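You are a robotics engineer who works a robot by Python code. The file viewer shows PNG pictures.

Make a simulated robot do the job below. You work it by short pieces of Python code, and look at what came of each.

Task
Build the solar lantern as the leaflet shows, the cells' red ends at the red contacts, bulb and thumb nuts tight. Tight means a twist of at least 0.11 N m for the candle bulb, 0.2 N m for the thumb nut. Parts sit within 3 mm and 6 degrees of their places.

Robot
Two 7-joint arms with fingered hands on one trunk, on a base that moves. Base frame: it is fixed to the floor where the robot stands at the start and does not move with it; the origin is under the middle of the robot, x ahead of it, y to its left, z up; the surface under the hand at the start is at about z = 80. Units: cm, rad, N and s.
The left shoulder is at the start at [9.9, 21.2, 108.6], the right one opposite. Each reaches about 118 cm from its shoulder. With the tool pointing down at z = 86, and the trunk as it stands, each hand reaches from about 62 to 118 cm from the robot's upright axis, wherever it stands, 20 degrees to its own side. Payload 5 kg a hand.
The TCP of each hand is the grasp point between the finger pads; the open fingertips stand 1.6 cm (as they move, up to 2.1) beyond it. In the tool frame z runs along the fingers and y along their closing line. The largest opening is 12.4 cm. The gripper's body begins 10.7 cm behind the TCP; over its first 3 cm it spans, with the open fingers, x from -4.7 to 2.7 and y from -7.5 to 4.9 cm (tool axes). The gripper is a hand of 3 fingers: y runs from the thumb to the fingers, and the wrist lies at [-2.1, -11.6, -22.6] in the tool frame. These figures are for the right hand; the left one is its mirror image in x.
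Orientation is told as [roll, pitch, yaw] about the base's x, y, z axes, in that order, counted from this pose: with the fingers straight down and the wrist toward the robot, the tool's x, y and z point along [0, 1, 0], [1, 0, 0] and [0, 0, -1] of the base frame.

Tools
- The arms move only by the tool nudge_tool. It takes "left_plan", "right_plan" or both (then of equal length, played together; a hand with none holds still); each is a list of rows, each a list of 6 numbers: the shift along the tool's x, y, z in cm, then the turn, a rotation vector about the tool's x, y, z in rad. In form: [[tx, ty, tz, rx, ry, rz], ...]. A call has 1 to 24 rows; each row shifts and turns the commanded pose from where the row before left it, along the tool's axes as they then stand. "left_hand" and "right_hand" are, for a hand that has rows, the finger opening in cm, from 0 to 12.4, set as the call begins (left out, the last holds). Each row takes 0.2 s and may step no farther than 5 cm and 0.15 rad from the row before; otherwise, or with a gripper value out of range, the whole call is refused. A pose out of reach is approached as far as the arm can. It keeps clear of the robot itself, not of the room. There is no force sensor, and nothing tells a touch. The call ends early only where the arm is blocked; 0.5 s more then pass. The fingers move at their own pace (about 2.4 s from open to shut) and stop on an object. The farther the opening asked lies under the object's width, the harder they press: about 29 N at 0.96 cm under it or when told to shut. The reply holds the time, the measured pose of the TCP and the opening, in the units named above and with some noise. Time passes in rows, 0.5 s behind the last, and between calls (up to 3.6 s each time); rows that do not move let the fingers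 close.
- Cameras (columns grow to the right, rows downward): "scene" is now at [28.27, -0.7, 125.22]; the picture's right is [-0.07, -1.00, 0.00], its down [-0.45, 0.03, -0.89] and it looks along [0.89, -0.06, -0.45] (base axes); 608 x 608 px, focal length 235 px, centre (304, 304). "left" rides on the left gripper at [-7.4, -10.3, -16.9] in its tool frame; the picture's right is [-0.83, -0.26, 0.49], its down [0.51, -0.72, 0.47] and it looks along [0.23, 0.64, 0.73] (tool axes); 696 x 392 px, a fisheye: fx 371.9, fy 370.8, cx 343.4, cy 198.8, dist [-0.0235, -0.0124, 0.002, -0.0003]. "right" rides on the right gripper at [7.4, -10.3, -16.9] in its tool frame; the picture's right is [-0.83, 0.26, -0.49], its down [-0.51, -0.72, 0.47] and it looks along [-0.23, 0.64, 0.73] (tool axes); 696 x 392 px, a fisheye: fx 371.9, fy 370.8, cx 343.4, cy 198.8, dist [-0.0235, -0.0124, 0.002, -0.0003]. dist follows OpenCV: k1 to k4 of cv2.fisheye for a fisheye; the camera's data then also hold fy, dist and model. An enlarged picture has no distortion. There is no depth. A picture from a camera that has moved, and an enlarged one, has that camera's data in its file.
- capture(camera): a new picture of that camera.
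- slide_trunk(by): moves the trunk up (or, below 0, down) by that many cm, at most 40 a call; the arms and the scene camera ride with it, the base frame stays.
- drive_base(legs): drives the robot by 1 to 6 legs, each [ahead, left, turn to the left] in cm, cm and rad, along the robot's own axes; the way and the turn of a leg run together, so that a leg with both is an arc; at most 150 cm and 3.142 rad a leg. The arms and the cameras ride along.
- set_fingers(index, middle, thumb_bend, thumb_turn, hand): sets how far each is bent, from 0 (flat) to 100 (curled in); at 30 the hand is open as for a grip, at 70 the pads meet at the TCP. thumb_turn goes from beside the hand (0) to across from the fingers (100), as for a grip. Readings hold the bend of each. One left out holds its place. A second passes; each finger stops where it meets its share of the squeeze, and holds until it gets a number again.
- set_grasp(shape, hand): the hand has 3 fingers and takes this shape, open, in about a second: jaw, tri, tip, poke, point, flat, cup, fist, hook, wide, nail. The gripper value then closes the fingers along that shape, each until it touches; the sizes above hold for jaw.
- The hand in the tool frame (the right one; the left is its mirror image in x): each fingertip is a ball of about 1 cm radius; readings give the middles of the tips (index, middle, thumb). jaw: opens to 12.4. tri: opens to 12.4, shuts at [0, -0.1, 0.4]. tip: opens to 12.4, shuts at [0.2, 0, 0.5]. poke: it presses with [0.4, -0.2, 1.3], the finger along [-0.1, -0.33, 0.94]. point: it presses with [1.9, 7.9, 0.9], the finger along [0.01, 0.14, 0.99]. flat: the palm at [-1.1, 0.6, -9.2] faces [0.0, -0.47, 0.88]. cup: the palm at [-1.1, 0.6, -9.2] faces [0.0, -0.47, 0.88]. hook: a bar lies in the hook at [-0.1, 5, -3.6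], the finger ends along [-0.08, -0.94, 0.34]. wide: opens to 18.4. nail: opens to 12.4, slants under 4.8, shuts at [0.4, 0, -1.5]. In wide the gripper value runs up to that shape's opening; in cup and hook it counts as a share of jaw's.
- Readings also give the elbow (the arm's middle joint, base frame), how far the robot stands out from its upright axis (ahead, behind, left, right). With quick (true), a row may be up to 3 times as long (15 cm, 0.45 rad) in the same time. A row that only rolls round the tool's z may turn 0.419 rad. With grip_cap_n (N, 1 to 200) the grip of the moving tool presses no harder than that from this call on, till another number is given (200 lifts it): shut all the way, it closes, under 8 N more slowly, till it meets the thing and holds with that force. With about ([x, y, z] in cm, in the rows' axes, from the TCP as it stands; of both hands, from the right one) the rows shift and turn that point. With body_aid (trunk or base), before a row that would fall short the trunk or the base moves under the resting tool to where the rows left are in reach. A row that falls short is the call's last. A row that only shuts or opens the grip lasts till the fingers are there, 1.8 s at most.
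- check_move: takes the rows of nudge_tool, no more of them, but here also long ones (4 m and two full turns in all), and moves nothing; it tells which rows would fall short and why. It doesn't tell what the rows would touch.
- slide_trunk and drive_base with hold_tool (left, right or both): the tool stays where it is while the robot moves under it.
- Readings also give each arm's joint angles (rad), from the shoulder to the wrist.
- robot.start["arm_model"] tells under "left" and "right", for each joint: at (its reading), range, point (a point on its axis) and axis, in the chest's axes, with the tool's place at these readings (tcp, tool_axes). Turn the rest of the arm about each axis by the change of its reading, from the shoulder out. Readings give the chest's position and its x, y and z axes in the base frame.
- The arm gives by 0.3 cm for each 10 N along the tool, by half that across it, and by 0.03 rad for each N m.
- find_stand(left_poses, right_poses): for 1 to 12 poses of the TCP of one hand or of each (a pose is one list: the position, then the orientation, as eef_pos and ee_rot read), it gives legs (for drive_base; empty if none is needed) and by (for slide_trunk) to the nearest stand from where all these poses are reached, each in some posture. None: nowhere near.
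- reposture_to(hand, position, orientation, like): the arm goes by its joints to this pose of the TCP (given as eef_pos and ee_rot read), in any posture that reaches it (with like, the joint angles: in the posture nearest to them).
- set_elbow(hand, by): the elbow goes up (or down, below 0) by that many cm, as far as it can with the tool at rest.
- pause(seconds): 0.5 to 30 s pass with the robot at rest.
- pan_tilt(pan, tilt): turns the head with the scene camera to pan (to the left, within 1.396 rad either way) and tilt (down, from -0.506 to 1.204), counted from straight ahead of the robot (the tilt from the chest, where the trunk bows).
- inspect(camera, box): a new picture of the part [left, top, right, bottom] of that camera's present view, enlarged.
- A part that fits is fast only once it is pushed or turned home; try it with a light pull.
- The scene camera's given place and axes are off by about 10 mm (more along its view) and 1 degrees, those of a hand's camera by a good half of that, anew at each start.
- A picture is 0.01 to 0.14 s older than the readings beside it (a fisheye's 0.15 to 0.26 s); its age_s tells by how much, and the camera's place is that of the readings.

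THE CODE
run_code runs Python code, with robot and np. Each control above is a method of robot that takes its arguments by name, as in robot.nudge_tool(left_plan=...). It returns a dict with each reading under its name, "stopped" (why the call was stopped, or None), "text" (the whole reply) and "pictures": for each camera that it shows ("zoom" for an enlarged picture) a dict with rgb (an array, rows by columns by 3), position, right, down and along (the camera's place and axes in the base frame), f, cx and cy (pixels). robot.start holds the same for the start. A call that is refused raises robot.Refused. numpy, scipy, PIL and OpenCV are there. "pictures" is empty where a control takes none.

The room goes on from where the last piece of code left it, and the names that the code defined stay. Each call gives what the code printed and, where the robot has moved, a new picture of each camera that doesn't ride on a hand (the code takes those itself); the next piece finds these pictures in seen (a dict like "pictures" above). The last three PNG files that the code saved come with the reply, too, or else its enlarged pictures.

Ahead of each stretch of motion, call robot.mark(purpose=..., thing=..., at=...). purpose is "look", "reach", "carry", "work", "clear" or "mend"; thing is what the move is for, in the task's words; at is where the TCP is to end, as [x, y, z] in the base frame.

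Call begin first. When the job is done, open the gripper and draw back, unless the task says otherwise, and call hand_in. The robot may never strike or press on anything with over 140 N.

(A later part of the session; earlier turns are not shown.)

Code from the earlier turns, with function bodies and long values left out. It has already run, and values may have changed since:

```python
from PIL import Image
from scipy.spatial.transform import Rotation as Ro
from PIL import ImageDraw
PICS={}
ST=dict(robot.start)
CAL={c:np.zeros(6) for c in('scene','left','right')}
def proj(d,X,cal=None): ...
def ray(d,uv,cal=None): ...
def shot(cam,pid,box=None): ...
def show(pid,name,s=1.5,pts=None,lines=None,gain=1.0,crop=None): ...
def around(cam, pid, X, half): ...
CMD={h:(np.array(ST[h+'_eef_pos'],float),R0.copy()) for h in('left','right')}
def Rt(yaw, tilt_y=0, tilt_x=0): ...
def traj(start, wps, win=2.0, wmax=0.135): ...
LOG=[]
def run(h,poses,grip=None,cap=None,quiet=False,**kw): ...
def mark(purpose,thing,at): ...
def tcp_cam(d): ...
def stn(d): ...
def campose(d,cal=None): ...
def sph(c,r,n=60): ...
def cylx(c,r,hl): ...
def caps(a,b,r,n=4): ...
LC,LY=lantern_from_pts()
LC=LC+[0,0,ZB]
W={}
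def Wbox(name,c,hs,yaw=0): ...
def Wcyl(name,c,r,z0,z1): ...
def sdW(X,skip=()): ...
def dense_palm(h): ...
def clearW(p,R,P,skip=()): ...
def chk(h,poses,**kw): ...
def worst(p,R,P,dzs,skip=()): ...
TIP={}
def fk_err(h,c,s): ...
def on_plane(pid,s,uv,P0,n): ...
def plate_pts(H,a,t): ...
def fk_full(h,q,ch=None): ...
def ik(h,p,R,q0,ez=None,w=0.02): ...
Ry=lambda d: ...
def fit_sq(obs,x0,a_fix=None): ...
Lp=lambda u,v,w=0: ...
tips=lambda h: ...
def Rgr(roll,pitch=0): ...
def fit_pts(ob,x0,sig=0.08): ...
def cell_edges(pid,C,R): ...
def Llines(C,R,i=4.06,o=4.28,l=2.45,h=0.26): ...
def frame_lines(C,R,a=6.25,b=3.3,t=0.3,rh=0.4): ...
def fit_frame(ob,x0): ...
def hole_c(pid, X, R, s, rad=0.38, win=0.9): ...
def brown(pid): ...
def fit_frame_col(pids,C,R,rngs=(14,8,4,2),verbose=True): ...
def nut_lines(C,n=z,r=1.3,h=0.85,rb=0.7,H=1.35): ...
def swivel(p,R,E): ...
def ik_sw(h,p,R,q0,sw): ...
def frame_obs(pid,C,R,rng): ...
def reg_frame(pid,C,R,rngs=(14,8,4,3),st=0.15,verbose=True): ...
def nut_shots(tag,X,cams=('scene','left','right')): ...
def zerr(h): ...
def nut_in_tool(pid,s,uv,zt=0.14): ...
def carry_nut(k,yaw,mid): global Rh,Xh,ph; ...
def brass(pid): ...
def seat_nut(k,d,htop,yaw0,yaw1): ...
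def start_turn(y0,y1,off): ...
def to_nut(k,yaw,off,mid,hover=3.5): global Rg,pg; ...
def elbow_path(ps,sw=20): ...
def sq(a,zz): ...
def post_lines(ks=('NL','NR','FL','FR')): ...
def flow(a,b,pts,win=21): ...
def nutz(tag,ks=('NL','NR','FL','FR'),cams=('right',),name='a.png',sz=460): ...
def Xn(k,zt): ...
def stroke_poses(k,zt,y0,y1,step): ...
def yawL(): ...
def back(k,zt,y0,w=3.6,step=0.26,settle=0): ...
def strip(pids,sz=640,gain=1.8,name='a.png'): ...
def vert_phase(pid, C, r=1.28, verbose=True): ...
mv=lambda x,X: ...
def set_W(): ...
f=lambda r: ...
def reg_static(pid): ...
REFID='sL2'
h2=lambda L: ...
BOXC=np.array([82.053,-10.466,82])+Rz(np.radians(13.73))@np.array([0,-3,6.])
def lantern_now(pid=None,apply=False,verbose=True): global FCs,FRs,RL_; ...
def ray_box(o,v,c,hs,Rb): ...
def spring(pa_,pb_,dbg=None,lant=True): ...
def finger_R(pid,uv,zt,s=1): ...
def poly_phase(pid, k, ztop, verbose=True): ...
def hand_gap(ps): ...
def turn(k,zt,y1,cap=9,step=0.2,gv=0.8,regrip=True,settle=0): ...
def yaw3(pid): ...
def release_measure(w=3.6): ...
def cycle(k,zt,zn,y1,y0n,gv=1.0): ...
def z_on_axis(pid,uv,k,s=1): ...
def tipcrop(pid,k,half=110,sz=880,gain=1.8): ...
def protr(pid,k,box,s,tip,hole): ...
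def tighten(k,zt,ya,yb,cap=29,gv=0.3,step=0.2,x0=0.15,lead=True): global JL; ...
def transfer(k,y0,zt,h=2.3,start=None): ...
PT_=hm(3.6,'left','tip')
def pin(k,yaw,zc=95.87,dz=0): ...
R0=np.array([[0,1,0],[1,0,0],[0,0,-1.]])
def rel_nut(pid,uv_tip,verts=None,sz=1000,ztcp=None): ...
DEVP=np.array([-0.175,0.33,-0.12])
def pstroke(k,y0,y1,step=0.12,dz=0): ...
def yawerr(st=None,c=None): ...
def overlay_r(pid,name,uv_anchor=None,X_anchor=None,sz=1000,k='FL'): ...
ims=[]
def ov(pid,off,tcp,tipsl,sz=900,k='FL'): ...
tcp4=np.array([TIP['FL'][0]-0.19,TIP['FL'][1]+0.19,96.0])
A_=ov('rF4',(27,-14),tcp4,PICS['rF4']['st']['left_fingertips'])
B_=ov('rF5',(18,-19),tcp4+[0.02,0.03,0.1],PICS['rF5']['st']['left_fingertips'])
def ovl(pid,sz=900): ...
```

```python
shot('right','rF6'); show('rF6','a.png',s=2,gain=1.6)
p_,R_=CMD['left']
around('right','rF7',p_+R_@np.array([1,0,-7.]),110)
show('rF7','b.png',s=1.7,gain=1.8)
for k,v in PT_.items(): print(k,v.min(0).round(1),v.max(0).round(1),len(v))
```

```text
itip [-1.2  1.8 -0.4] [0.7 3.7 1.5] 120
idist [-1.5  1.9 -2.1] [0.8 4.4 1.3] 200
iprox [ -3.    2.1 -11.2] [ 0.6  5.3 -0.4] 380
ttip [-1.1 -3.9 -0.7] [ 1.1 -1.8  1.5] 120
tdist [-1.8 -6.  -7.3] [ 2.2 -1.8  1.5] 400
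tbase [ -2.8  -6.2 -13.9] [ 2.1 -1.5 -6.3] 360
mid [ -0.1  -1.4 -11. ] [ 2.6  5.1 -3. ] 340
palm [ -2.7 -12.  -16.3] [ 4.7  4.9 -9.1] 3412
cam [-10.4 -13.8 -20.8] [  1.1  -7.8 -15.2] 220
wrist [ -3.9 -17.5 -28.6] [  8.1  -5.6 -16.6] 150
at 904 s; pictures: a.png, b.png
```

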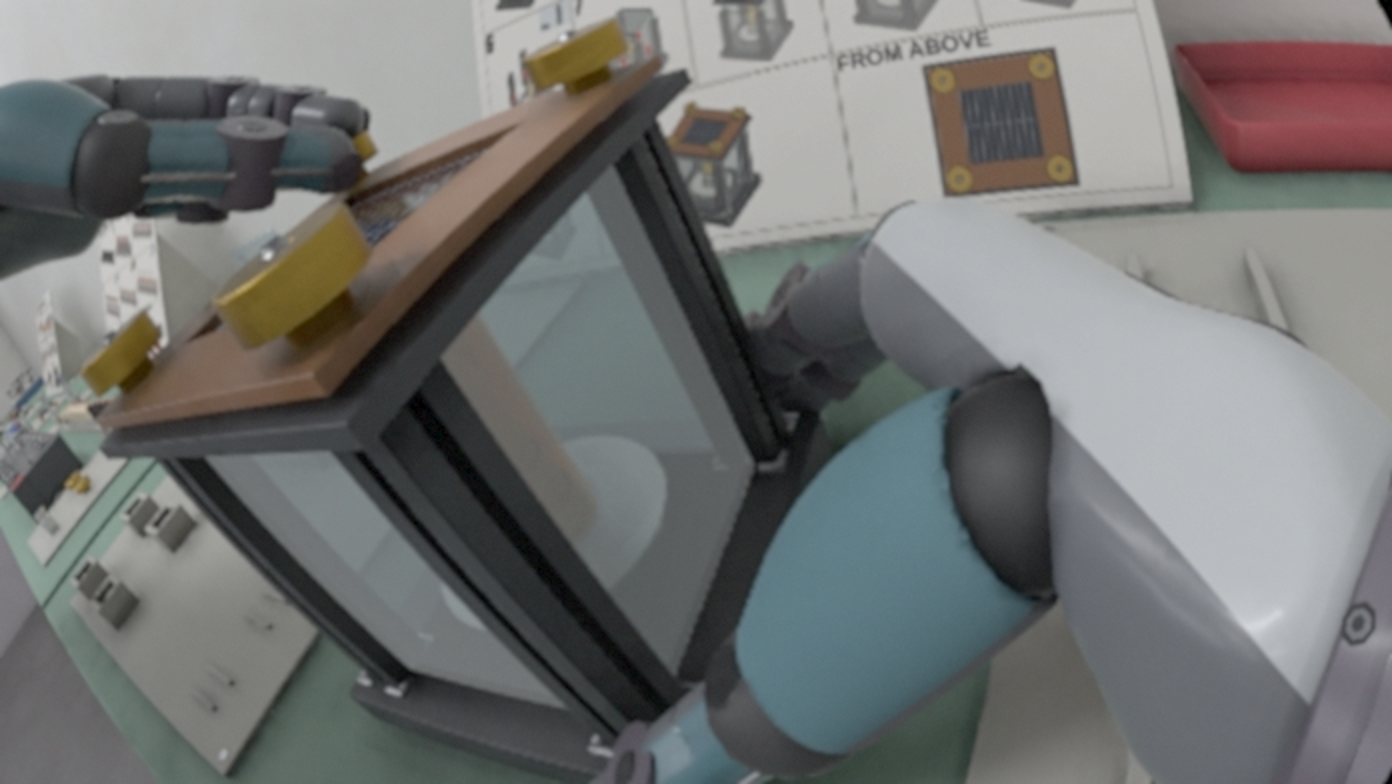

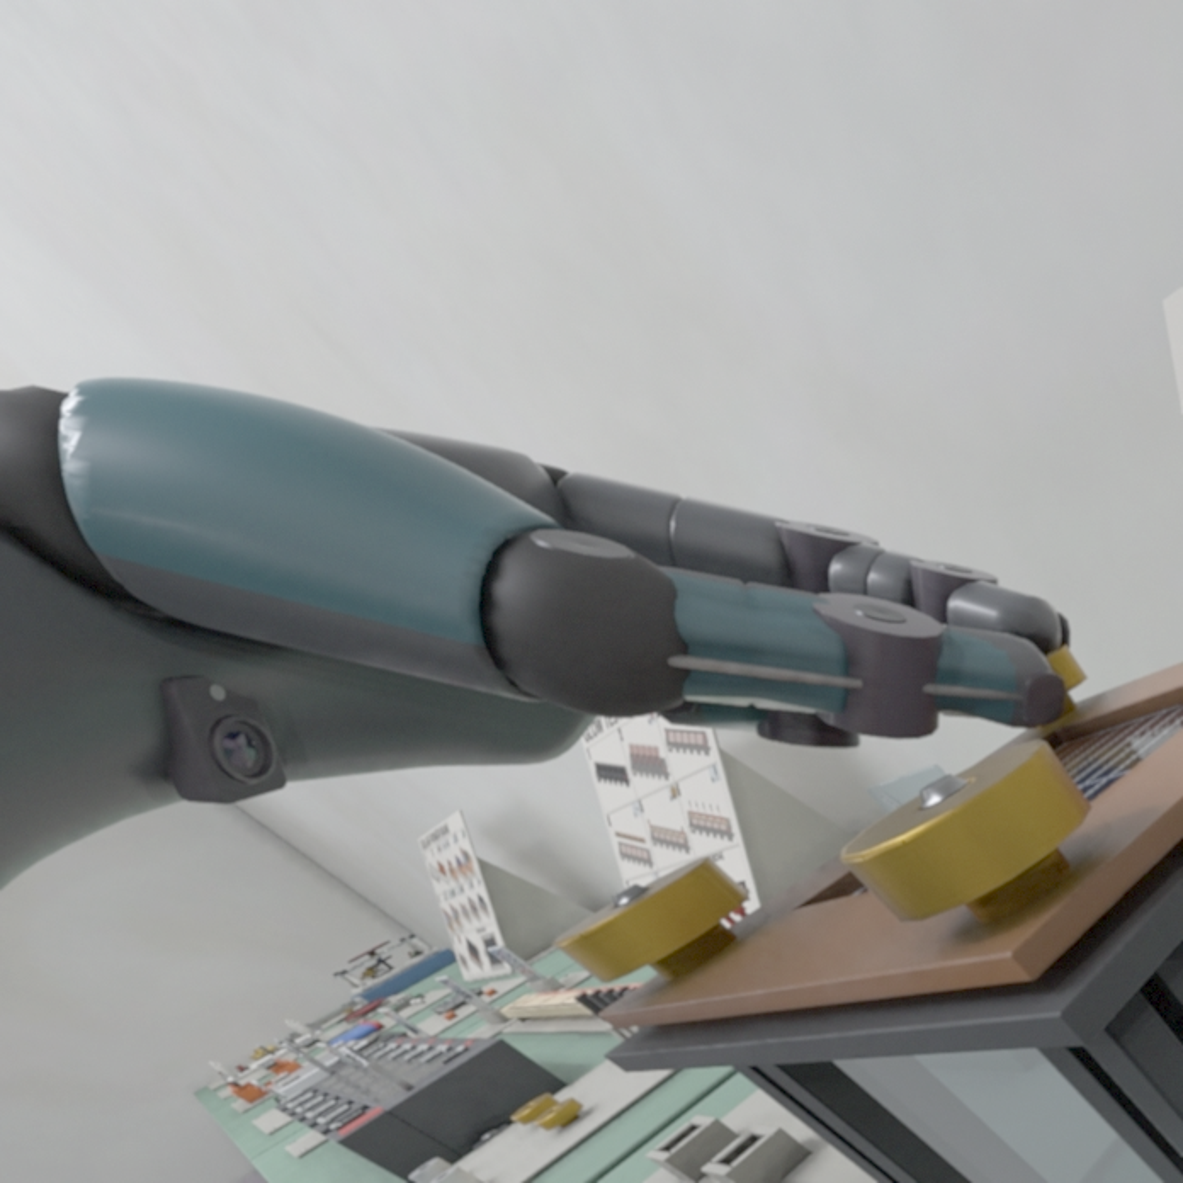

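```python
d=PICS['rF7']; Rm=Ro.from_euler('xyz',d['st']['left_ee_rot']).as_matrix()@R0; tcp5=tcp4+[0.02,0.03,0.1]
sc=1.7; offp=np.array([18,-19])*(d['f']*1.7)/(PICS['rF5']['f']*900/696)
def tool_pt(uv,y):
    X=on_plane('rF7',sc,np.array(uv)-offp,tcp5+Rm[:,1]*y,Rm[:,1]); return (Rm.T@(X-tcp5)).round(2)
for n,uv,ys in [('thumb IP bottom',(885,737),(-2.5,-3.5)),('thumb IP top',(880,615),(-2.5,-3.5)),('thumb MCP bottom',(600,713),(-4,-5)),('thumb MCP top',(585,545),(-4,-5)),('mid PIP bottom',(810,745),(2.5,3.5,4.5)),('mid other',(700,724),(1,3.5)),('palm edge knuckle',(540,762),(2,3.5,4.5)),('palm edge',(400,768),(0,2,4)),('palm cam',(235,800),(-3,0,2)),('palm far',(60,850),(-6,-3,0)),('thumb nail low',(1045,724),(-1.5,-2)),('thumb tip side',(1015,724),(-1.2,-2)),('thumb base low',(250,632),(-4,-6))]:
    print(n,[tool_pt(uv,y).tolist() for y in ys])
im=Image.fromarray((255*(d['rgb']/255.)**(1/1.8)).astype(np.uint8)).resize((1183,1183),Image.BICUBIC); dr=ImageDraw.Draw(im)
for k,col in [('mid',(255,0,0)),('palm',(0,255,0)),('tbase',(255,255,0)),('tdist',(255,0,255))]:
    for u in proj(d,tcp5+PT_[k]@Rm.T)*sc+offp: dr.ellipse([u[0]-1,u[1]-1,u[0]+1,u[1]+1],fill=col)
im.save('a.png')
```

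```text
thumb IP bottom [[1.48, -2.5, -2.32], [1.27, -3.5, -2.11]]
thumb IP top [[-1.15, -2.5, -2.2], [-1.25, -3.5, -2.01]]
thumb MCP bottom [[1.29, -4.0, -6.59], [1.07, -5.0, -6.17]]
thumb MCP top [[-1.7, -4.0, -6.29], [-1.78, -5.0, -5.88]]
mid PIP bottom [[2.99, 2.5, -5.08], [3.22, 3.5, -5.34], [3.45, 4.5, -5.61]]
mid other [[2.4, 1.0, -6.84], [2.95, 3.5, -7.72]]
palm edge knuckle [[3.97, 2.0, -10.43], [4.38, 3.5, -11.13], [4.65, 4.5, -11.6]]
palm edge [[3.84, 0.0, -11.81], [4.41, 2.0, -12.92], [4.98, 4.0, -14.04]]
palm cam [[3.84, -3.0, -12.46], [4.81, -0.0, -14.44], [5.46, 2.0, -15.76]]
palm far [[3.87, -6.0, -12.52], [4.99, -3.0, -14.82], [6.12, -0.0, -17.12]]
thumb nail low [[0.93, -1.5, 0.91], [0.84, -2.0, 0.94]]
thumb tip side [[1.08, -1.2, 0.21], [0.93, -2.0, 0.28]]
thumb base low [[0.55, -4.0, -10.85], [0.18, -6.0, -9.62]]
at 904 s; pictures: a.png
```

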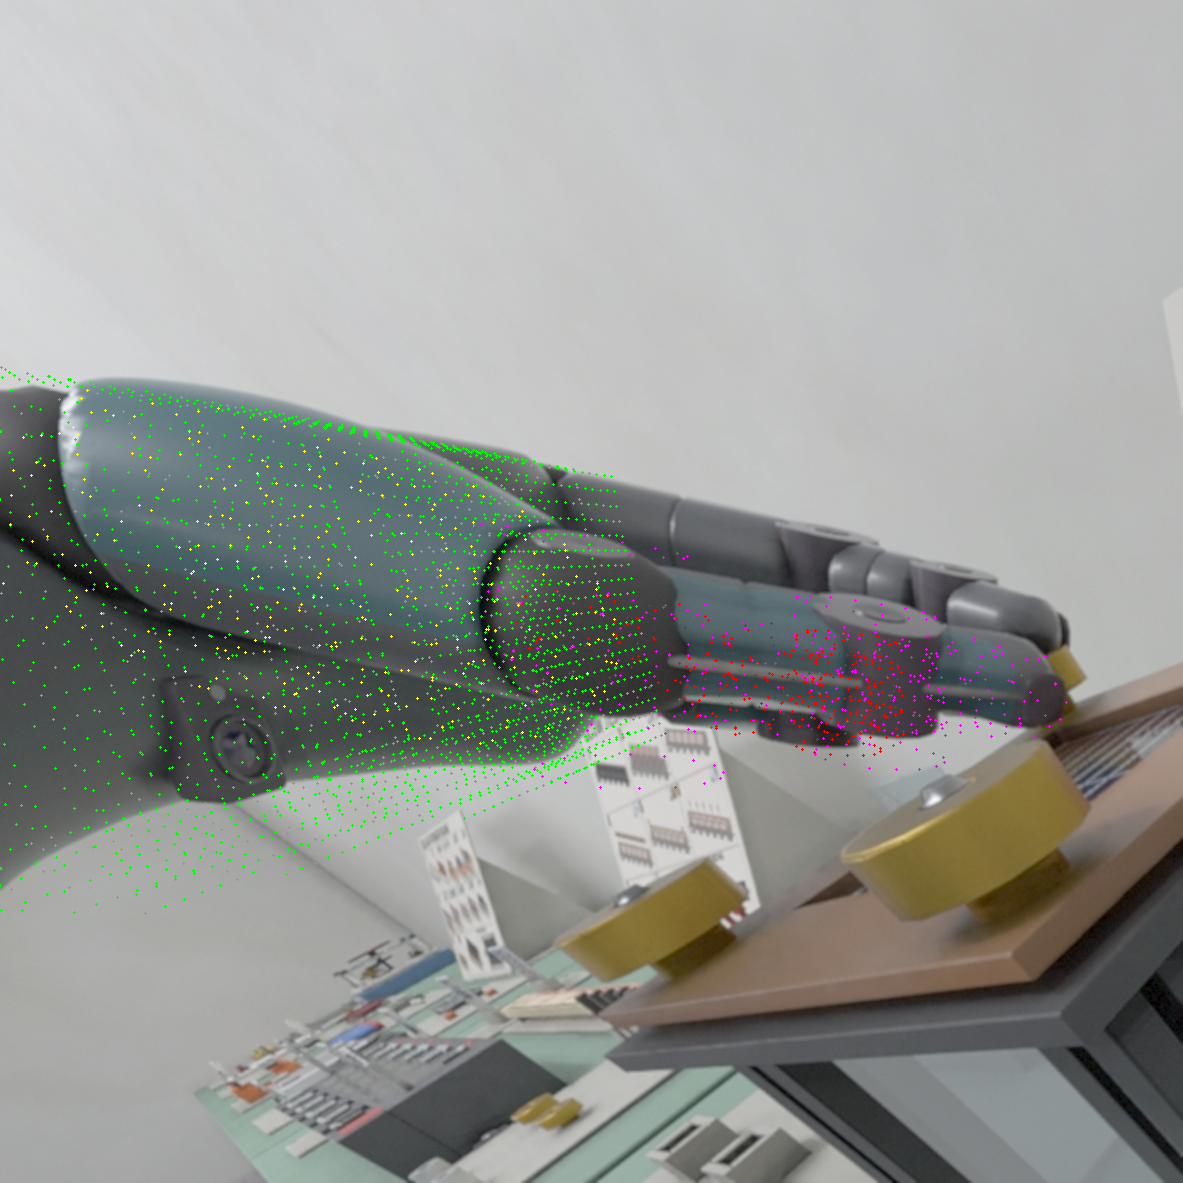

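```python
def lray(pid,uv,sz=900):
    d=PICS[pid]; key=stn(d); sv=CAL.pop(key,None); p,R=tcp_cam(d); o,v=ray(d,np.array(uv)/(sz/d['rgb'].shape[1]))
    if sv is not None: CAL[key]=sv
    return R.T@(o-p),R.T@v
def rray(uv):
    o,v=ray('rF7',(np.array(uv)-offp)/sc); return Rm.T@(o-tcp5),Rm.T@v
def meet(a,b):
    A=np.c_[a[1],-b[1]]; t=np.linalg.lstsq(A,b[0]-a[0],rcond=None)[0]; P1=a[0]+t[0]*a[1]; P2=b[0]+t[1]*b[1]; return ((P1+P2)/2).round(2),np.linalg.norm(P1-P2).round(2)
print('thumb IP cap',meet(lray('lF5',(530,607)),rray((880,614))))
print('thumb MCP cap',meet(lray('lF5',(352,632)),rray((585,543))))
print('index DIP cap',meet(lray('lF5',(525,140)),rray((957,568))))
for n,uv,x in [('open thumb IP',(1495-900,800),-1.3),('open index DIP',(1293-900,25),-1.3)]:
    o,v=lray('lF4',uv); print(n,(o+v*(x-o[0])/v[0]).round(2))
# log of the vertical jaw grips
rows=[]
for h,c,s in LOG[-260:]:
    if h!='left' or s.get('left_shape','jaw')!='jaw': continue
    t=np.array(s['left_fingertips']); gap=(t[0,1]+t[1,1])/2-t[2,1]
    if gap<4.6 and abs(c[1][2,2]+1)<0.01:
        k=min(TIP,key=lambda k:np.linalg.norm(TIP[k][:2]-c[0][:2])); rows.append((s['time_s'],k,round(c[0][2],2),s['left_eef_pos'][2],round(gap,2),t.tolist()))
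for r_ in rows: print(r_)
```

```text
95), [[-0.93, 0.78, 0.4], [1.63, 0.92, 0.52], [0.01, -1.1, 0.23]])
(289.0, 'FR', np.float64(107.21), 107.08, np.float64(1.87), [[-0.79, 0.78, 0.51], [1.53, 0.76, 0.45], [0.01, -1.1, 0.23]])
(290.7, 'FR', np.float64(104.09), 104.02, np.float64(1.87), [[-0.79, 0.78, 0.51], [1.53, 0.76, 0.45], [0.01, -1.1, 0.23]])
(292.2, 'FR', np.float64(103.04), 103.06, np.float64(1.87), [[-0.79, 0.78, 0.51], [1.53, 0.76, 0.45], [0.01, -1.1, 0.23]])
(294.7, 'FR', np.float64(92.12), 92.03, np.float64(1.79), [[-0.79, 0.78, 0.51], [1.53, 0.76, 0.45], [-0.11, -1.02, 0.29]])
(296.1, 'FR', np.float64(92.12), 91.97, np.float64(3.72), [[-0.87, 1.72, 0.55], [1.42, 1.77, 0.48], [0.06, -1.97, 0.42]])
(298.9, 'FL', np.float64(95.27), 95.26, np.float64(3.72), [[-0.87, 1.72, 0.55], [1.42, 1.77, 0.48], [0.06, -1.97, 0.42]])
(300.0, 'FL', np.float64(90.81), 90.79, np.float64(3.72), [[-0.87, 1.72, 0.55], [1.42, 1.77, 0.48], [0.06, -1.97, 0.42]])
(301.4, 'FL', np.float64(90.81), 90.82, np.float64(1.82), [[-0.93, 0.82, 0.49], [1.51, 0.89, 0.45], [0.02, -0.97, 0.17]])
(305.3, 'NL', np.float64(107.05), 106.83, np.float64(1.84), [[-0.8, 0.8, 0.5], [1.65, 0.93, 0.37], [0.02, -0.97, 0.17]])
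(306.9, 'FL', np.float64(104.15), 104.08, np.float64(1.84), [[-0.8, 0.8, 0.5], [1.65, 0.93, 0.37], [0.02, -0.97, 0.17]])
(308.6, 'FL', np.float64(103.09), 103.05, np.float64(1.84), [[-0.8, 0.8, 0.5], [1.65, 0.93, 0.37], [0.02, -0.97, 0.17]])
(311.1, 'FL', np.float64(92.13), 92.21, np.float64(1.84), [[-0.8, 0.8, 0.5], [1.65, 0.93, 0.37], [0.02, -0.97, 0.17]])
(312.7, 'FL', np.float64(92.13), 91.96, np.float64(3.55), [[-0.72, 1.69, 0.53], [1.57, 1.69, 0.49], [-0.04, -1.86, 0.36]])
(316.6, 'FL', np.float64(95.01), 94.87, np.float64(3.55), [[-0.72, 1.69, 0.53], [1.57, 1.69, 0.49], [-0.04, -1.86, 0.36]])
(317.8, 'FL', np.float64(90.81), 90.6, np.float64(3.55), [[-0.72, 1.69, 0.53], [1.57, 1.69, 0.49], [-0.04, -1.86, 0.36]])
(318.9, 'FL', np.float64(90.81), 90.58, np.float64(1.93), [[-0.82, 0.88, 0.48], [1.58, 1.04, 0.38], [0.0, -0.97, 0.4]])
(323.5, 'FR', np.float64(107.06), 106.86, np.float64(1.88), [[-0.82, 0.88, 0.48], [1.48, 0.95, 0.41], [0.03, -0.96, 0.28]])
(325.1, 'FR', np.float64(104.04), 103.77, np.float64(1.88), [[-0.82, 0.88, 0.48], [1.48, 0.95, 0.41], [0.03, -0.96, 0.28]])
(326.9, 'FR', np.float64(103.07), 102.92, np.float64(1.88), [[-0.82, 0.88, 0.48], [1.48, 0.95, 0.41], [0.03, -0.96, 0.28]])
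(329.4, 'FR', np.float64(92.14), 92.05, np.float64(1.88), [[-0.82, 0.88, 0.48], [1.48, 0.95, 0.41], [0.03, -0.96, 0.28]])
(330.8, 'FR', np.float64(92.14), 91.89, np.float64(3.54), [[-0.86, 1.74, 0.54], [1.58, 1.76, 0.49], [-0.01, -1.79, 0.39]])
(334.8, 'FL', np.float64(95.01), 94.68, np.float64(3.54), [[-0.86, 1.74, 0.54], [1.58, 1.76, 0.49], [-0.01, -1.79, 0.39]])
(335.9, 'FL', np.float64(90.81), 90.75, np.float64(3.54), [[-0.86, 1.74, 0.54], [1.58, 1.76, 0.49], [-0.01, -1.79, 0.39]])
(337.3, 'FL', np.float64(90.81), 90.79, np.float64(1.84), [[-0.81, 0.84, 0.48], [1.63, 0.97, 0.35], [0.08, -0.93, 0.3]])
(341.6, 'NR', np.float64(107.06), 107.01, np.float64(1.83), [[-0.94, 0.86, 0.54], [1.61, 0.94, 0.41], [0.08, -0.93, 0.3]])
(343.1, 'NR', np.float64(104.13), 103.98, np.float64(1.83), [[-0.94, 0.86, 0.54], [1.61, 0.94, 0.41], [0.08, -0.93, 0.3]])
(344.8, 'NR', np.float64(103.1), 102.89, np.float64(1.83), [[-0.94, 0.86, 0.54], [1.61, 0.94, 0.41], [0.08, -0.93, 0.3]])
(347.3, 'NR', np.float64(92.19), 92.22, np.float64(1.84), [[-0.96, 0.88, 0.43], [1.61, 0.94, 0.41], [0.08, -0.93, 0.3]])
(349.6, 'NR', np.float64(92.19), 91.97, np.float64(3.6), [[-0.93, 1.73, 0.58], [1.6, 1.78, 0.47], [0.03, -1.84, 0.28]])
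(351.4, 'NL', np.float64(101.9), 101.68, np.float64(3.6), [[-0.93, 1.73, 0.58], [1.6, 1.78, 0.47], [0.03, -1.84, 0.28]])
(532.9, 'NL', np.float64(96.74), 96.63, np.float64(3.72), [[-0.96, 1.66, 0.34], [1.46, 1.89, 0.55], [0.05, -1.95, 0.27]])
(551.9, 'NL', np.float64(96.74), 96.62, np.float64(3.54), [[-0.91, 1.68, 0.52], [1.53, 1.77, 0.42], [-0.07, -1.81, 0.31]])
(563.7, 'NL', np.float64(96.68), 96.53, np.float64(3.67), [[-0.83, 1.69, 0.51], [1.49, 1.75, 0.35], [-0.08, -1.95, 0.32]])
(575.0, 'NL', np.float64(96.63), 96.59, np.float64(3.59), [[-0.85, 1.58, 0.53], [1.49, 1.84, 0.55], [-0.06, -1.88, 0.25]])
(590.7, 'NL', np.float64(96.56), 96.49, np.float64(2.96), [[-0.87, 1.37, 0.54], [1.6, 1.44, 0.41], [-0.26, -1.56, 0.25]])
(608.6, 'NL', np.float64(96.44), 96.18, np.float64(3.38), [[-0.94, 1.51, 0.49], [1.61, 1.71, 0.56], [0.03, -1.77, 0.33]])
(612.5, 'NL', np.float64(96.36), 96.25, np.float64(3.4), [[-0.93, 1.52, 0.41], [1.61, 1.71, 0.56], [-0.15, -1.79, 0.25]])
(625.8, 'NL', np.float64(96.41), 96.23, np.float64(3.42), [[-0.84, 1.48, 0.53], [1.59, 1.81, 0.52], [-0.23, -1.78, 0.3]])
(637.9, 'NL', np.float64(96.37), 96.25, np.float64(1.83), [[-0.78, 0.74, 0.39], [1.53, 2.03, 0.26], [-0.01, -0.45, 0.13]])
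(647.0, 'NL', np.float64(96.37), 96.28, np.float64(2.6), [[-0.83, 1.15, 0.37], [1.55, 1.53, 0.39], [-0.55, -1.26, 0.16]])
(652.0, 'NL', np.float64(96.35), 96.31, np.float64(2.45), [[-0.81, 1.28, 0.36], [1.59, 1.53, 0.47], [-0.68, -1.04, 0.16]])
(657.3, 'NL', np.float64(96.38), 96.13, np.float64(2.58), [[-0.93, 1.3, 0.42], [1.56, 1.31, 0.33], [-0.83, -1.27, 0.3]])
(663.0, 'NL', np.float64(96.38), 96.12, np.float64(2.93), [[-0.86, 1.33, 0.43], [1.45, 1.05, 0.36], [-0.4, -1.74, 0.3]])
(676.8, 'NR', np.float64(96.56), 96.43, np.float64(3.66), [[-0.83, 1.65, 0.5], [1.5, 1.84, 0.54], [-0.05, -1.91, 0.43]])
(687.7, 'NR', np.float64(96.56), 96.42, np.float64(3.45), [[-0.98, 1.64, 0.34], [1.64, 1.72, 0.39], [-0.01, -1.77, 0.4]])
(698.8, 'NR', np.float64(96.54), 96.38, np.float64(3.65), [[-0.77, 1.79, 0.41], [1.64, 1.81, 0.49], [0.0, -1.85, 0.38]])
(710.1, 'NR', np.float64(96.49), 96.39, np.float64(3.34), [[-0.91, 1.59, 0.43], [1.58, 1.52, 0.46], [-0.08, -1.78, 0.34]])
(721.2, 'NR', np.float64(96.44), 96.29, np.float64(3.24), [[-0.9, 1.63, 0.42], [1.49, 1.73, 0.38], [-0.22, -1.56, 0.33]])
(733.0, 'NR', np.float64(96.43), 96.29, np.float64(2.88), [[-0.91, 1.34, 0.46], [1.59, 1.35, 0.34], [-0.24, -1.54, 0.27]])
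(738.4, 'NR', np.float64(96.41), 96.28, np.float64(2.63), [[-0.93, 1.44, 0.5], [1.58, 1.02, 0.45], [-0.4, -1.4, 0.37]])
(744.1, 'NR', np.float64(96.38), 96.23, np.float64(2.12), [[-0.95, 1.07, 0.42], [1.57, 1.2, 0.4], [-0.91, -0.99, 0.19]])
(752.3, 'FR', np.float64(96.43), 96.39, np.float64(3.62), [[-0.84, 1.66, 0.5], [1.51, 1.56, 0.46], [0.07, -2.01, 0.35]])
(757.0, 'FR', np.float64(96.51), 96.38, np.float64(3.74), [[-0.93, 1.68, 0.49], [1.45, 1.57, 0.5], [-0.13, -2.11, 0.37]])
(767.4, 'FR', np.float64(96.54), 96.38, np.float64(3.68), [[-0.81, 1.67, 0.41], [1.52, 1.84, 0.44], [-0.07, -1.92, 0.27]])
(777.4, 'FR', np.float64(96.54), 96.37, np.float64(3.68), [[-0.91, 1.73, 0.5], [1.43, 1.92, 0.35], [-0.09, -1.85, 0.27]])
(787.8, 'FR', np.float64(96.51), 96.41, np.float64(3.51), [[-0.94, 1.55, 0.48], [1.43, 1.58, 0.43], [-0.35, -1.95, 0.28]])
(798.3, 'FR', np.float64(96.44), 96.31, np.float64(3.1), [[-0.75, 1.46, 0.42], [1.46, 1.63, 0.45], [-0.2, -1.55, 0.21]])
(808.5, 'FR', np.float64(96.41), 96.33, np.float64(3.46), [[-0.94, 1.59, 0.55], [1.6, 1.84, 0.47], [-0.2, -1.74, 0.41]])
(819.0, 'FR', np.float64(96.39), 96.38, np.float64(3.08), [[-0.89, 1.54, 0.5], [1.56, 1.35, 0.56], [-0.21, -1.63, 0.44]])
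(832.2, 'FL', np.float64(96.56), 96.43, np.float64(3.59), [[-0.9, 1.68, 0.51], [1.62, 1.6, 0.5], [-0.06, -1.95, 0.36]])
(843.2, 'FL', np.float64(96.56), 96.37, np.float64(3.56), [[-0.94, 1.76, 0.54], [1.6, 1.75, 0.37], [0.04, -1.81, 0.35]])
(854.3, 'FL', np.float64(96.54), 96.42, np.float64(3.55), [[-0.87, 1.73, 0.56], [1.55, 1.69, 0.52], [-0.04, -1.84, 0.33]])
(865.7, 'FL', np.float64(96.48), 96.45, np.float64(3.34), [[-0.91, 1.37, 0.49], [1.44, 1.61, 0.46], [-0.23, -1.85, 0.28]])
(876.6, 'FL', np.float64(96.43), 96.33, np.float64(3.18), [[-0.78, 1.2, 0.53], [1.59, 1.53, 0.54], [-0.12, -1.81, 0.39]])
(887.9, 'FL', np.float64(96.41), 96.37, np.float64(3.18), [[-0.93, 1.36, 0.45], [1.59, 1.43, 0.56], [-0.07, -1.79, 0.36]])
at 904 s; pictures: none, as the robot has not moved
```

```python
print('thumb IP cap',meet(lray('lF5',(530,607)),rray((880,614))))
print('thumb MCP cap',meet(lray('lF5',(352,632)),rray((585,543))))
print('index DIP cap',meet(lray('lF5',(525,140)),rray((957,568))))
for n,uv,x in [('open thumb IP',(1495-900,800),-1.2),('open index DIP',(1293-900,25),-1.3)]:
    o,v=lray('lF4',uv); print(n,(o+v*(x-o[0])/v[0]).round(2))
print(list(W.keys()))
```

```text
thumb IP cap (array([-1.18, -2.79, -2.15]), np.float64(0.04))
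thumb MCP cap (array([-1.72, -4.4 , -6.14]), np.float64(0.09))
index DIP cap (array([-2.16,  1.69, -1.28]), np.float64(0.06))
open thumb IP [-1.2  -4.3  -1.92]
open index DIP [-1.3   3.89 -0.98]
['holdR1', 'holdR2', 'holdL1', 'holdL2', 'paneL3', 'holdL3', 'pholdFL', 'pholdFR', 'pholdNL', 'pholdNR', 'rodNL', 'rodNR', 'rodFL', 'rodFR', 'socket', 'stud', 'leaflet', 'refl', 'collar', 'sleeveL', 'pFR', 'pFL', 'pNR', 'pNL', 'glF', 'glL', 'glR', 'glN', 'roof', 'railP', 'redtray', 'railP2', 'railA', 'railB', 'nutOnNR', 'nutOnFL', 'nutOnFR', 'base', 'nutOnNL']
at 904 s; pictures: none, as the robot has not moved
```

```python
def Rp(yaw,t=72,roll=5):
    R=Rt(yaw,-t); hz=np.r_[R[:2,2]/np.linalg.norm(R[:2,2]),0]; Q=Ro.from_rotvec(hz*np.radians(roll)).as_matrix()
    if (Q@R)[2,1]>0: Q=Q.T
    return Q@R
IC=np.array([-0.2,1.6,0.48]); TC=np.array([0.08,-1.7,0.22])
def JPt(t=72,deep=0.12): return (IC+TC)/2-deep*np.array([-np.cos(np.radians(t)),0,np.sin(np.radians(t))])
def pin2(k,yaw,t=72,roll=5,zt=95.73,dz=0,deep=0.12):
    R=Rp(yaw,t,roll); J=JPt(t,deep); p=np.r_[TIP[k][:2]-(R@J)[:2],zt+dz-(R@TC)[2]]
    return (p-DEVP,R)
def model2(w):
    e=(w-1.6)/2
    it=np.array([-0.2+0.13*e,1.65+e,0.48]); iD=np.array([-0.3,2.7+e*1.0,-1.15]); iP=np.array([-0.65,3.65+e*0.5,-4.25]); iM=np.array([-1.6,3.5,-9.8])
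    tt_=np.array([0.03,-1.9-e,0.28]); tI=np.array([0.05,-3.35-e*0.8,-2.05]); tM=np.array([-0.2,-4.5-e*0.25,-6.1])
    nail=lambda c,s:np.array([c+[x,s*y,z] for x in(-0.62,0,0.62) for y,z in[(0.1,1.05),(0.75,0.7)]])
    P={'itip':np.vstack([sph(it,0.93,120),nail(it,1)]),'idist':np.vstack([caps(it,iD,0.86),cylx(iD,0.87,1.12)]),'iprox':np.vstack([caps(iD,iP,0.9),cylx(iP,1.0,1.25),caps(iP,iM,1.15),sph(iM,1.4)]),
       'ttip':np.vstack([sph(tt_,0.93,120),nail(tt_,-1)*[1.2,1,1]]),'tdist':np.vstack([caps(tt_,tI,0.9),cylx(tI,0.9,1.3),caps(tI,tM,1.1),cylx(tM,1.5,1.5)]),
       'tbase':np.vstack([sph([-0.7,-4.3,-8.6],2.0,150),sph([-1.1,-4.3,-10.3],2.1,150),sph([-1.2,-4.2,-12],1.9)]),
       'mid':np.vstack([cylx([1.6,0.3,-4.4],0.87,1.15),cylx([1.85,3.3,-4.9],1.0,1.3),caps([1.85,3.3,-4.9],[2.0,3.6,-10.3],1.15),sph([1.3,-0.42,-5.9],0.92)])}
    pal=dense_palm('left'); P['palm']=np.c_[np.minimum(pal[:,0],4.0+0.2*np.maximum(-pal[:,2]-11,0)),pal[:,1:]]
    P['cam']=PT_['cam']; P['wrist']=PT_['wrist']; return P
M39=model2(3.9); M16=model2(1.4)
for k in TIP: Wcyl('nutOn'+k,TIP[k],1.29,94.7,96.26)
W_roof=W['roof']; Wbox('roof',[LC[0],LC[1],93.8],[6.76,6.76,0.3],LY); Wbox('frame',[LC[0],LC[1],94.38],[6.3,6.3,0.3],LY); print(W_roof)
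for y in [45,35,20,0,-20,-30,-35]:
    p,R=pin2('FL',y); p=p+DEVP
    print(y,[(k,round(v[0],2),v[1]) for k,v in worst(p,R,M39,[0])],[(k,round(v[0],2),v[1]) for k,v in worst(p,R,M16,[0],skip=('nutOnFL',))],clearW(p,R,M39)['wrist'])
p,R=pin2('FL',35); print((p+DEVP+R@IC)[2],(p+DEVP+R@TC)[2])
chk('left',[pin2('FL',y) for y in [38,25,10,-5,-20,-30]])
```

```text
('box', array([81.276, -8.72 , 94.08 ]), array([6.76, 6.76, 0.58]), 0.1365191817107235)
45 [('ttip', 0.17, 'frame'), ('tdist', 0.31, 'frame'), ('itip', 0.45, 'frame')] [('ttip', 0.06, 'frame'), ('itip', 0.08, 'frame'), ('idist', 0.12, 'frame')] (10.18, 'roof')
35 [('ttip', 0.17, 'frame'), ('tdist', 0.31, 'frame'), ('itip', 0.59, 'frame')] [('ttip', 0.06, 'frame'), ('itip', 0.13, 'frame'), ('idist', 0.18, 'frame')] (11.33, 'roof')
20 [('ttip', 0.17, 'frame'), ('tdist', 0.31, 'frame'), ('itip', 0.63, 'nutOnFL')] [('ttip', 0.06, 'frame'), ('itip', 0.13, 'frame'), ('tdist', 0.2, 'frame')] (13.79, 'roof')
0 [('ttip', 0.17, 'frame'), ('tdist', 0.31, 'frame'), ('itip', 0.63, 'nutOnFL')] [('ttip', 0.06, 'frame'), ('itip', 0.08, 'frame'), ('idist', 0.17, 'frame')] (14.44, 'pholdFR')
-20 [('ttip', 0.17, 'frame'), ('tdist', 0.34, 'frame'), ('itip', 0.4, 'frame')] [('itip', 0.04, 'frame'), ('ttip', 0.06, 'frame'), ('idist', 0.11, 'frame')] (12.5, 'paneL3')
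-30 [('itip', 0.14, 'frame'), ('ttip', 0.17, 'frame'), ('idist', 0.23, 'frame')] [('itip', 0.04, 'frame'), ('ttip', 0.06, 'frame'), ('idist', 0.11, 'frame')] (9.5, 'paneL3')
-35 [('itip', 0.06, 'frame'), ('idist', 0.07, 'frame'), ('ttip', 0.33, 'frame')] [('itip', 0.04, 'frame'), ('ttip', 0.06, 'frame'), ('idist', 0.11, 'frame')] (8.3, 'paneL3')
95.6276298537177 95.73
every row is in reach
left fingertips at the last pose, as now bent (base frame): [[86.2, -3.9, 96.5], [88.7, 2.9, 96.5], [84.7, -2.5, 95.7]]
at 904 s; pictures: scene
```

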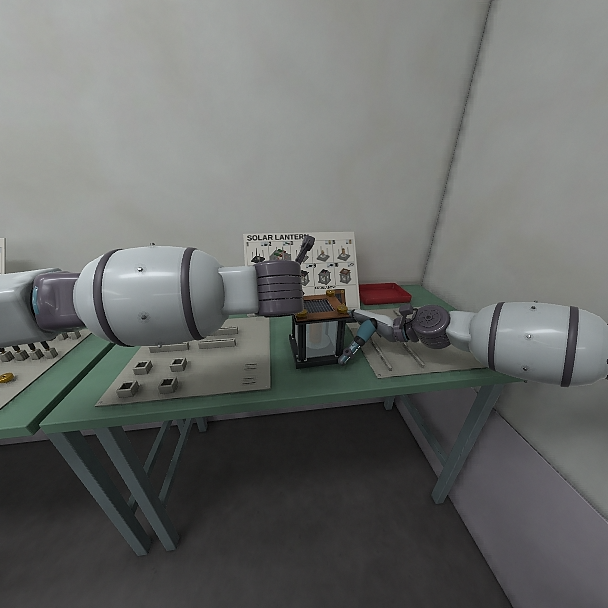

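```python
print(W['paneL3'],W['leaflet'],W['pholdFL'],W['holdL3'])
def arm_clear(h,poses,q0=None,r=7.0,skip=('rod','socket','stud','refl','collar','sleeve'),sw=None):
    q=np.array(ST[h+'_joint angles']) if q0 is None else q0; out=[]
    for p,R in poses:
        q,e=ik(h,p,R,q); a,b,pts=fk_full(h,q); wr=p+R@np.array([2.1 if h=='left' else -2.1,-11.6,-22.6]); el=pts[3]
        s=np.linspace(0,1,25)[:,None]; X=wr+(el-wr)*s; o=sdW(X,skip); kk=sorted(o,key=lambda n:o[n].min())[:2]
        out.append((round(e,2),q.round(2).tolist(),wr.round(1).tolist(),el.round(1).tolist(),[(n,round(o[n].min()-r,1)) for n in kk]))
    return out
for y,o in zip([38,25,10,-5,-20,-30],arm_clear('left',[pin2('FL',y) for y in [38,25,10,-5,-20,-30]])): print(y,o)
```

```text
('box', array([96.46, 33.5 , 86.2 ]), array([0.2 , 4.45, 5.7 ]), np.float64(0.06806784082777885)) ('box', array([105.3,  -7.2,  95. ]), array([ 2.2, 21.1, 15. ]), np.float64(0.06806784082777885)) ('box', array([75.579, 35.618, 81.3  ]), array([1.6, 1.6, 0.9]), np.float64(0.06806784082777885)) ('box', array([96.59, 33.5 , 81.3 ]), array([0.75, 5.  , 0.9 ]), np.float64(0.06806784082777885))
38 (np.float64(0.0), [2.12, 0.71, -1.55, 2.03, 0.25, -1.09, 2.87], [63.2, 7.4, 101.8], [49.1, 49.4, 102.4], [('roof', np.float64(9.6)), ('nutOnNL', np.float64(9.8))])
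25 (np.float64(0.0), [2.16, 0.78, -1.59, 1.98, 0.34, -0.75, 2.74], [66.2, 12.2, 101.8], [47.1, 52.0, 103.7], [('roof', np.float64(11.5)), ('nutOnNL', np.float64(11.7))])
10 (np.float64(0.0), [2.3, 0.8, -1.77, 1.86, 0.51, -0.34, 2.59], [70.9, 16.7, 101.8], [46.4, 52.9, 108.3], [('pholdNR', np.float64(13.8)), ('nutOnNL', np.float64(14.1))])
-5 (np.float64(0.0), [2.52, 0.71, -2.09, 1.7, 0.48, 0.12, 2.7], [76.6, 19.8, 101.8], [47.5, 50.1, 115.8], [('pholdFR', np.float64(13.4)), ('holdR1', np.float64(13.9))])
-20 (np.float64(0.0), [2.55, 0.61, -2.19, 1.49, 0.39, 0.52, 2.77], [83.0, 21.4, 101.8], [49.8, 46.3, 117.3], [('paneL3', np.float64(11.5)), ('holdR1', np.float64(12.6))])
-30 (np.float64(0.0), [2.53, 0.54, -2.21, 1.33, 0.34, 0.77, 2.79], [87.3, 21.5, 101.8], [51.8, 43.2, 116.8], [('paneL3', np.float64(8.5)), ('leaflet', np.float64(9.3))])
at 904 s; pictures: none, as the robot has not moved
```

```python
tg=pin2('FL',38,dz=0.08)
ps=[CMD['left']]*3+traj(CMD['left'],[(tg[0],tg[1],0.6)],win=1.5,wmax=0.11); print(len(ps))
mark('mend','thumb nut',tg[0]); r=run('left',ps,grip=3.9)
print(ST['left_fingertips'],ST['left_joint angles']); print(fk_err('left',CMD['left'],ST))
around('right','rF8',np.array([*TIP['FL'][:2],95.6]),35)
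around('left','lF8',np.array([*TIP['FL'][:2],96.2]),70)
strip(['rF8','lF8'],sz=900)
```

```text
8
left t 907.7 pos [85.43 -3.1  95.74] err [-0.195  0.101 -0.185] rot err(deg) [-0.061 -0.141  0.744] w 4.05 stopped None
[[-0.01, 2.94, 0.49], [1.3, -0.38, -5.8], [0.01, -3.03, 0.24]] [1.922, 0.681, -1.309, 2.035, 0.232, -1.15, 2.686]
(array([-0.147,  0.158, -0.229]), array([ 0.158, -0.24 ,  0.739]))
at 908 s; pictures: scene, a.png
```

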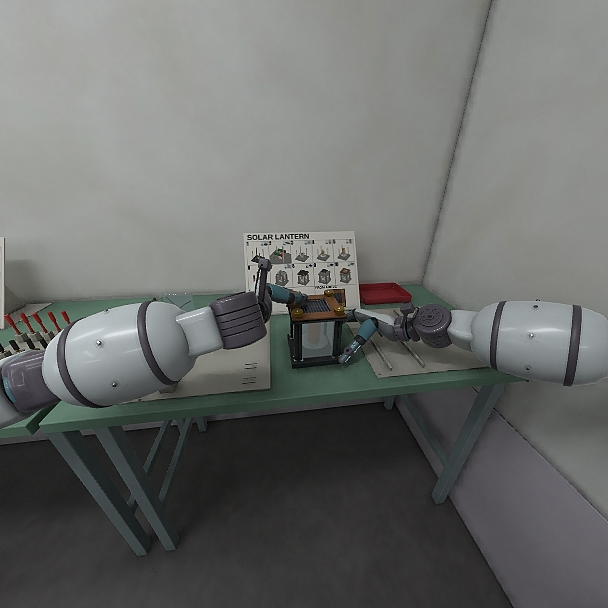

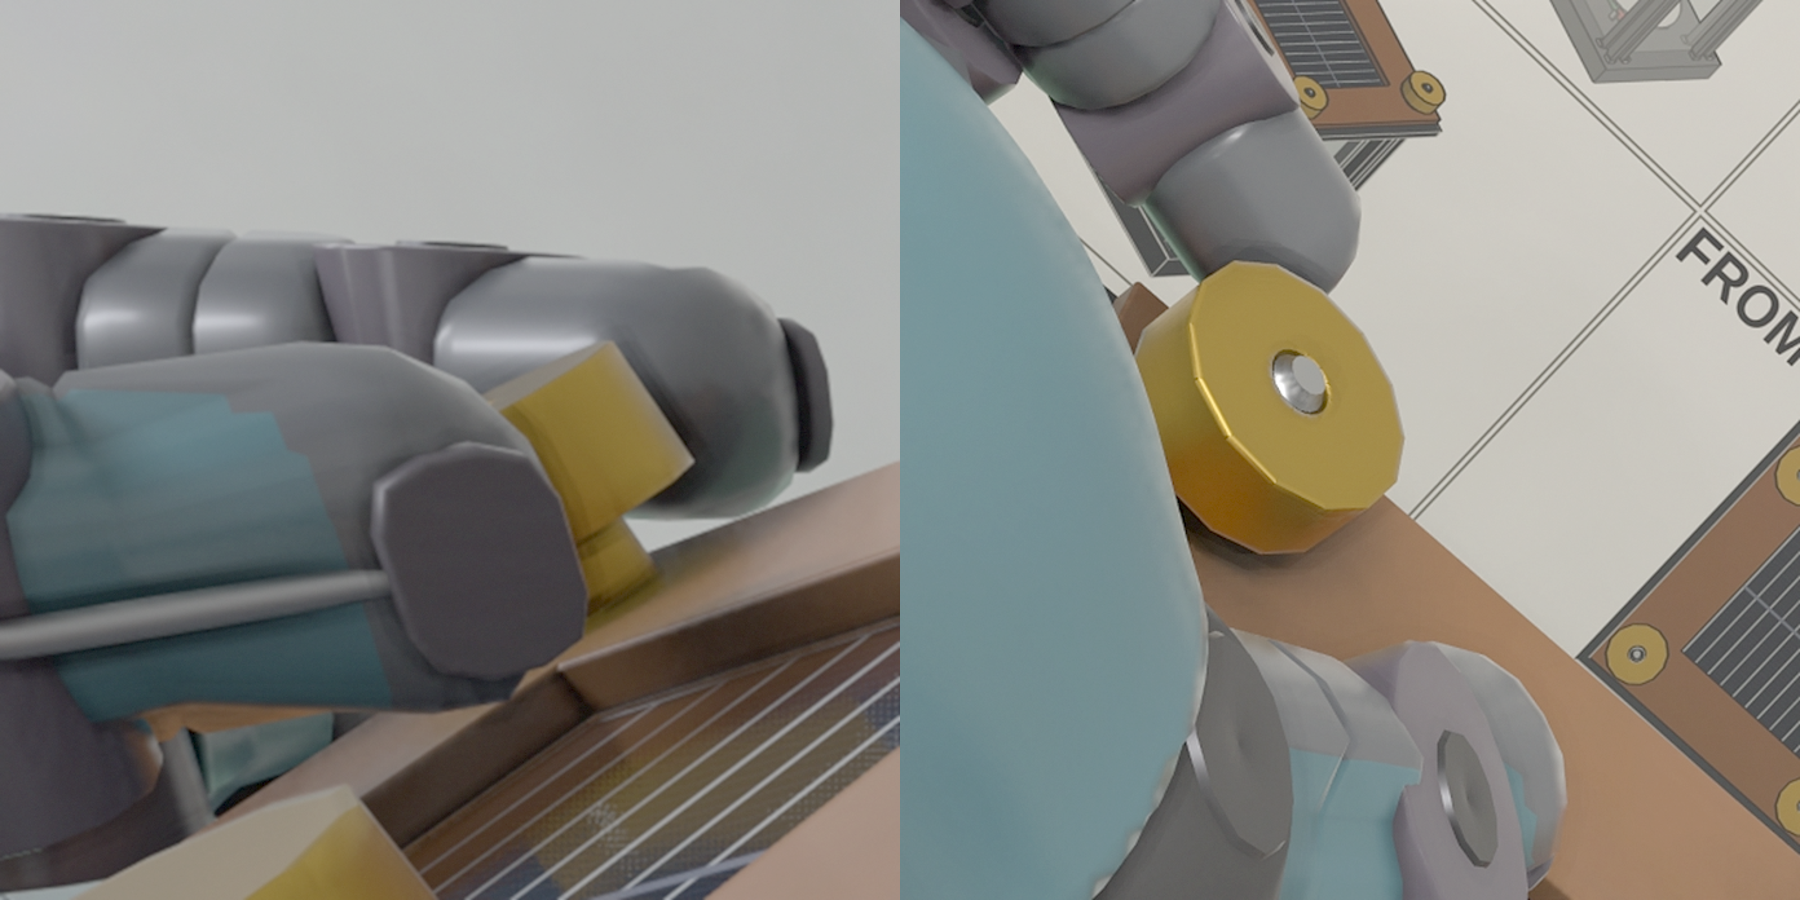

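```python
print(lantern_now())
o=rel_nut('lF8',(408,377),[(338,262),(300,285),(290,324),(299,378),(330,435),(374,483),(425,508),(471,507),(499,481),(504,437),(491,381),(461,330),(419,287),(374,265)],sz=900)
for k,v in o.items(): print(k,np.round(v,3))
print(ST['right_eef_pos'],ST['right_fingertips'],ST['right_width'],ST['right_ee_rot'])
around('scene','sF8',BOXC,48); shot('right','rF9')
strip([REFID,'sF8'],sz=900); show('rF9','b.png',s=2,gain=1.6)
```

```text
TRACK LOST 1
None
tip [0.101 0.561 0.52 ]
circ [0.188 0.539 1.293]
res [-0.008  0.012  0.004  0.002 -0.014  0.006 -0.008  0.002  0.017 -0.01  -0.001 -0.004  0.011 -0.008]
ang [  60.111   90.707  113.71   138.613  164.195 -170.272 -144.026 -116.638  -90.95   -66.422  -38.952  -13.414   12.865   38.234]
i [ 2.569  1.463 -0.381]
t [-2.218 -2.072  0.164]
JP2 [ 0.113 -0.278 -0.071]
hy [ 0.777  0.624 -0.082]
hz [ 0.606 -0.796  0.   ]
off_y_z [ 0.466 -0.675]
off_xy [-0.012  0.839]
[81.83, -13.91, 82.62] [[0.8, 7.1, 0.42], [-1.53, 7.31, 0.26], [0.38, -7.51, 0.25]] 12.5 [0.96, -0.083, 0.152]
at 908 s; pictures: a.png, b.png
```

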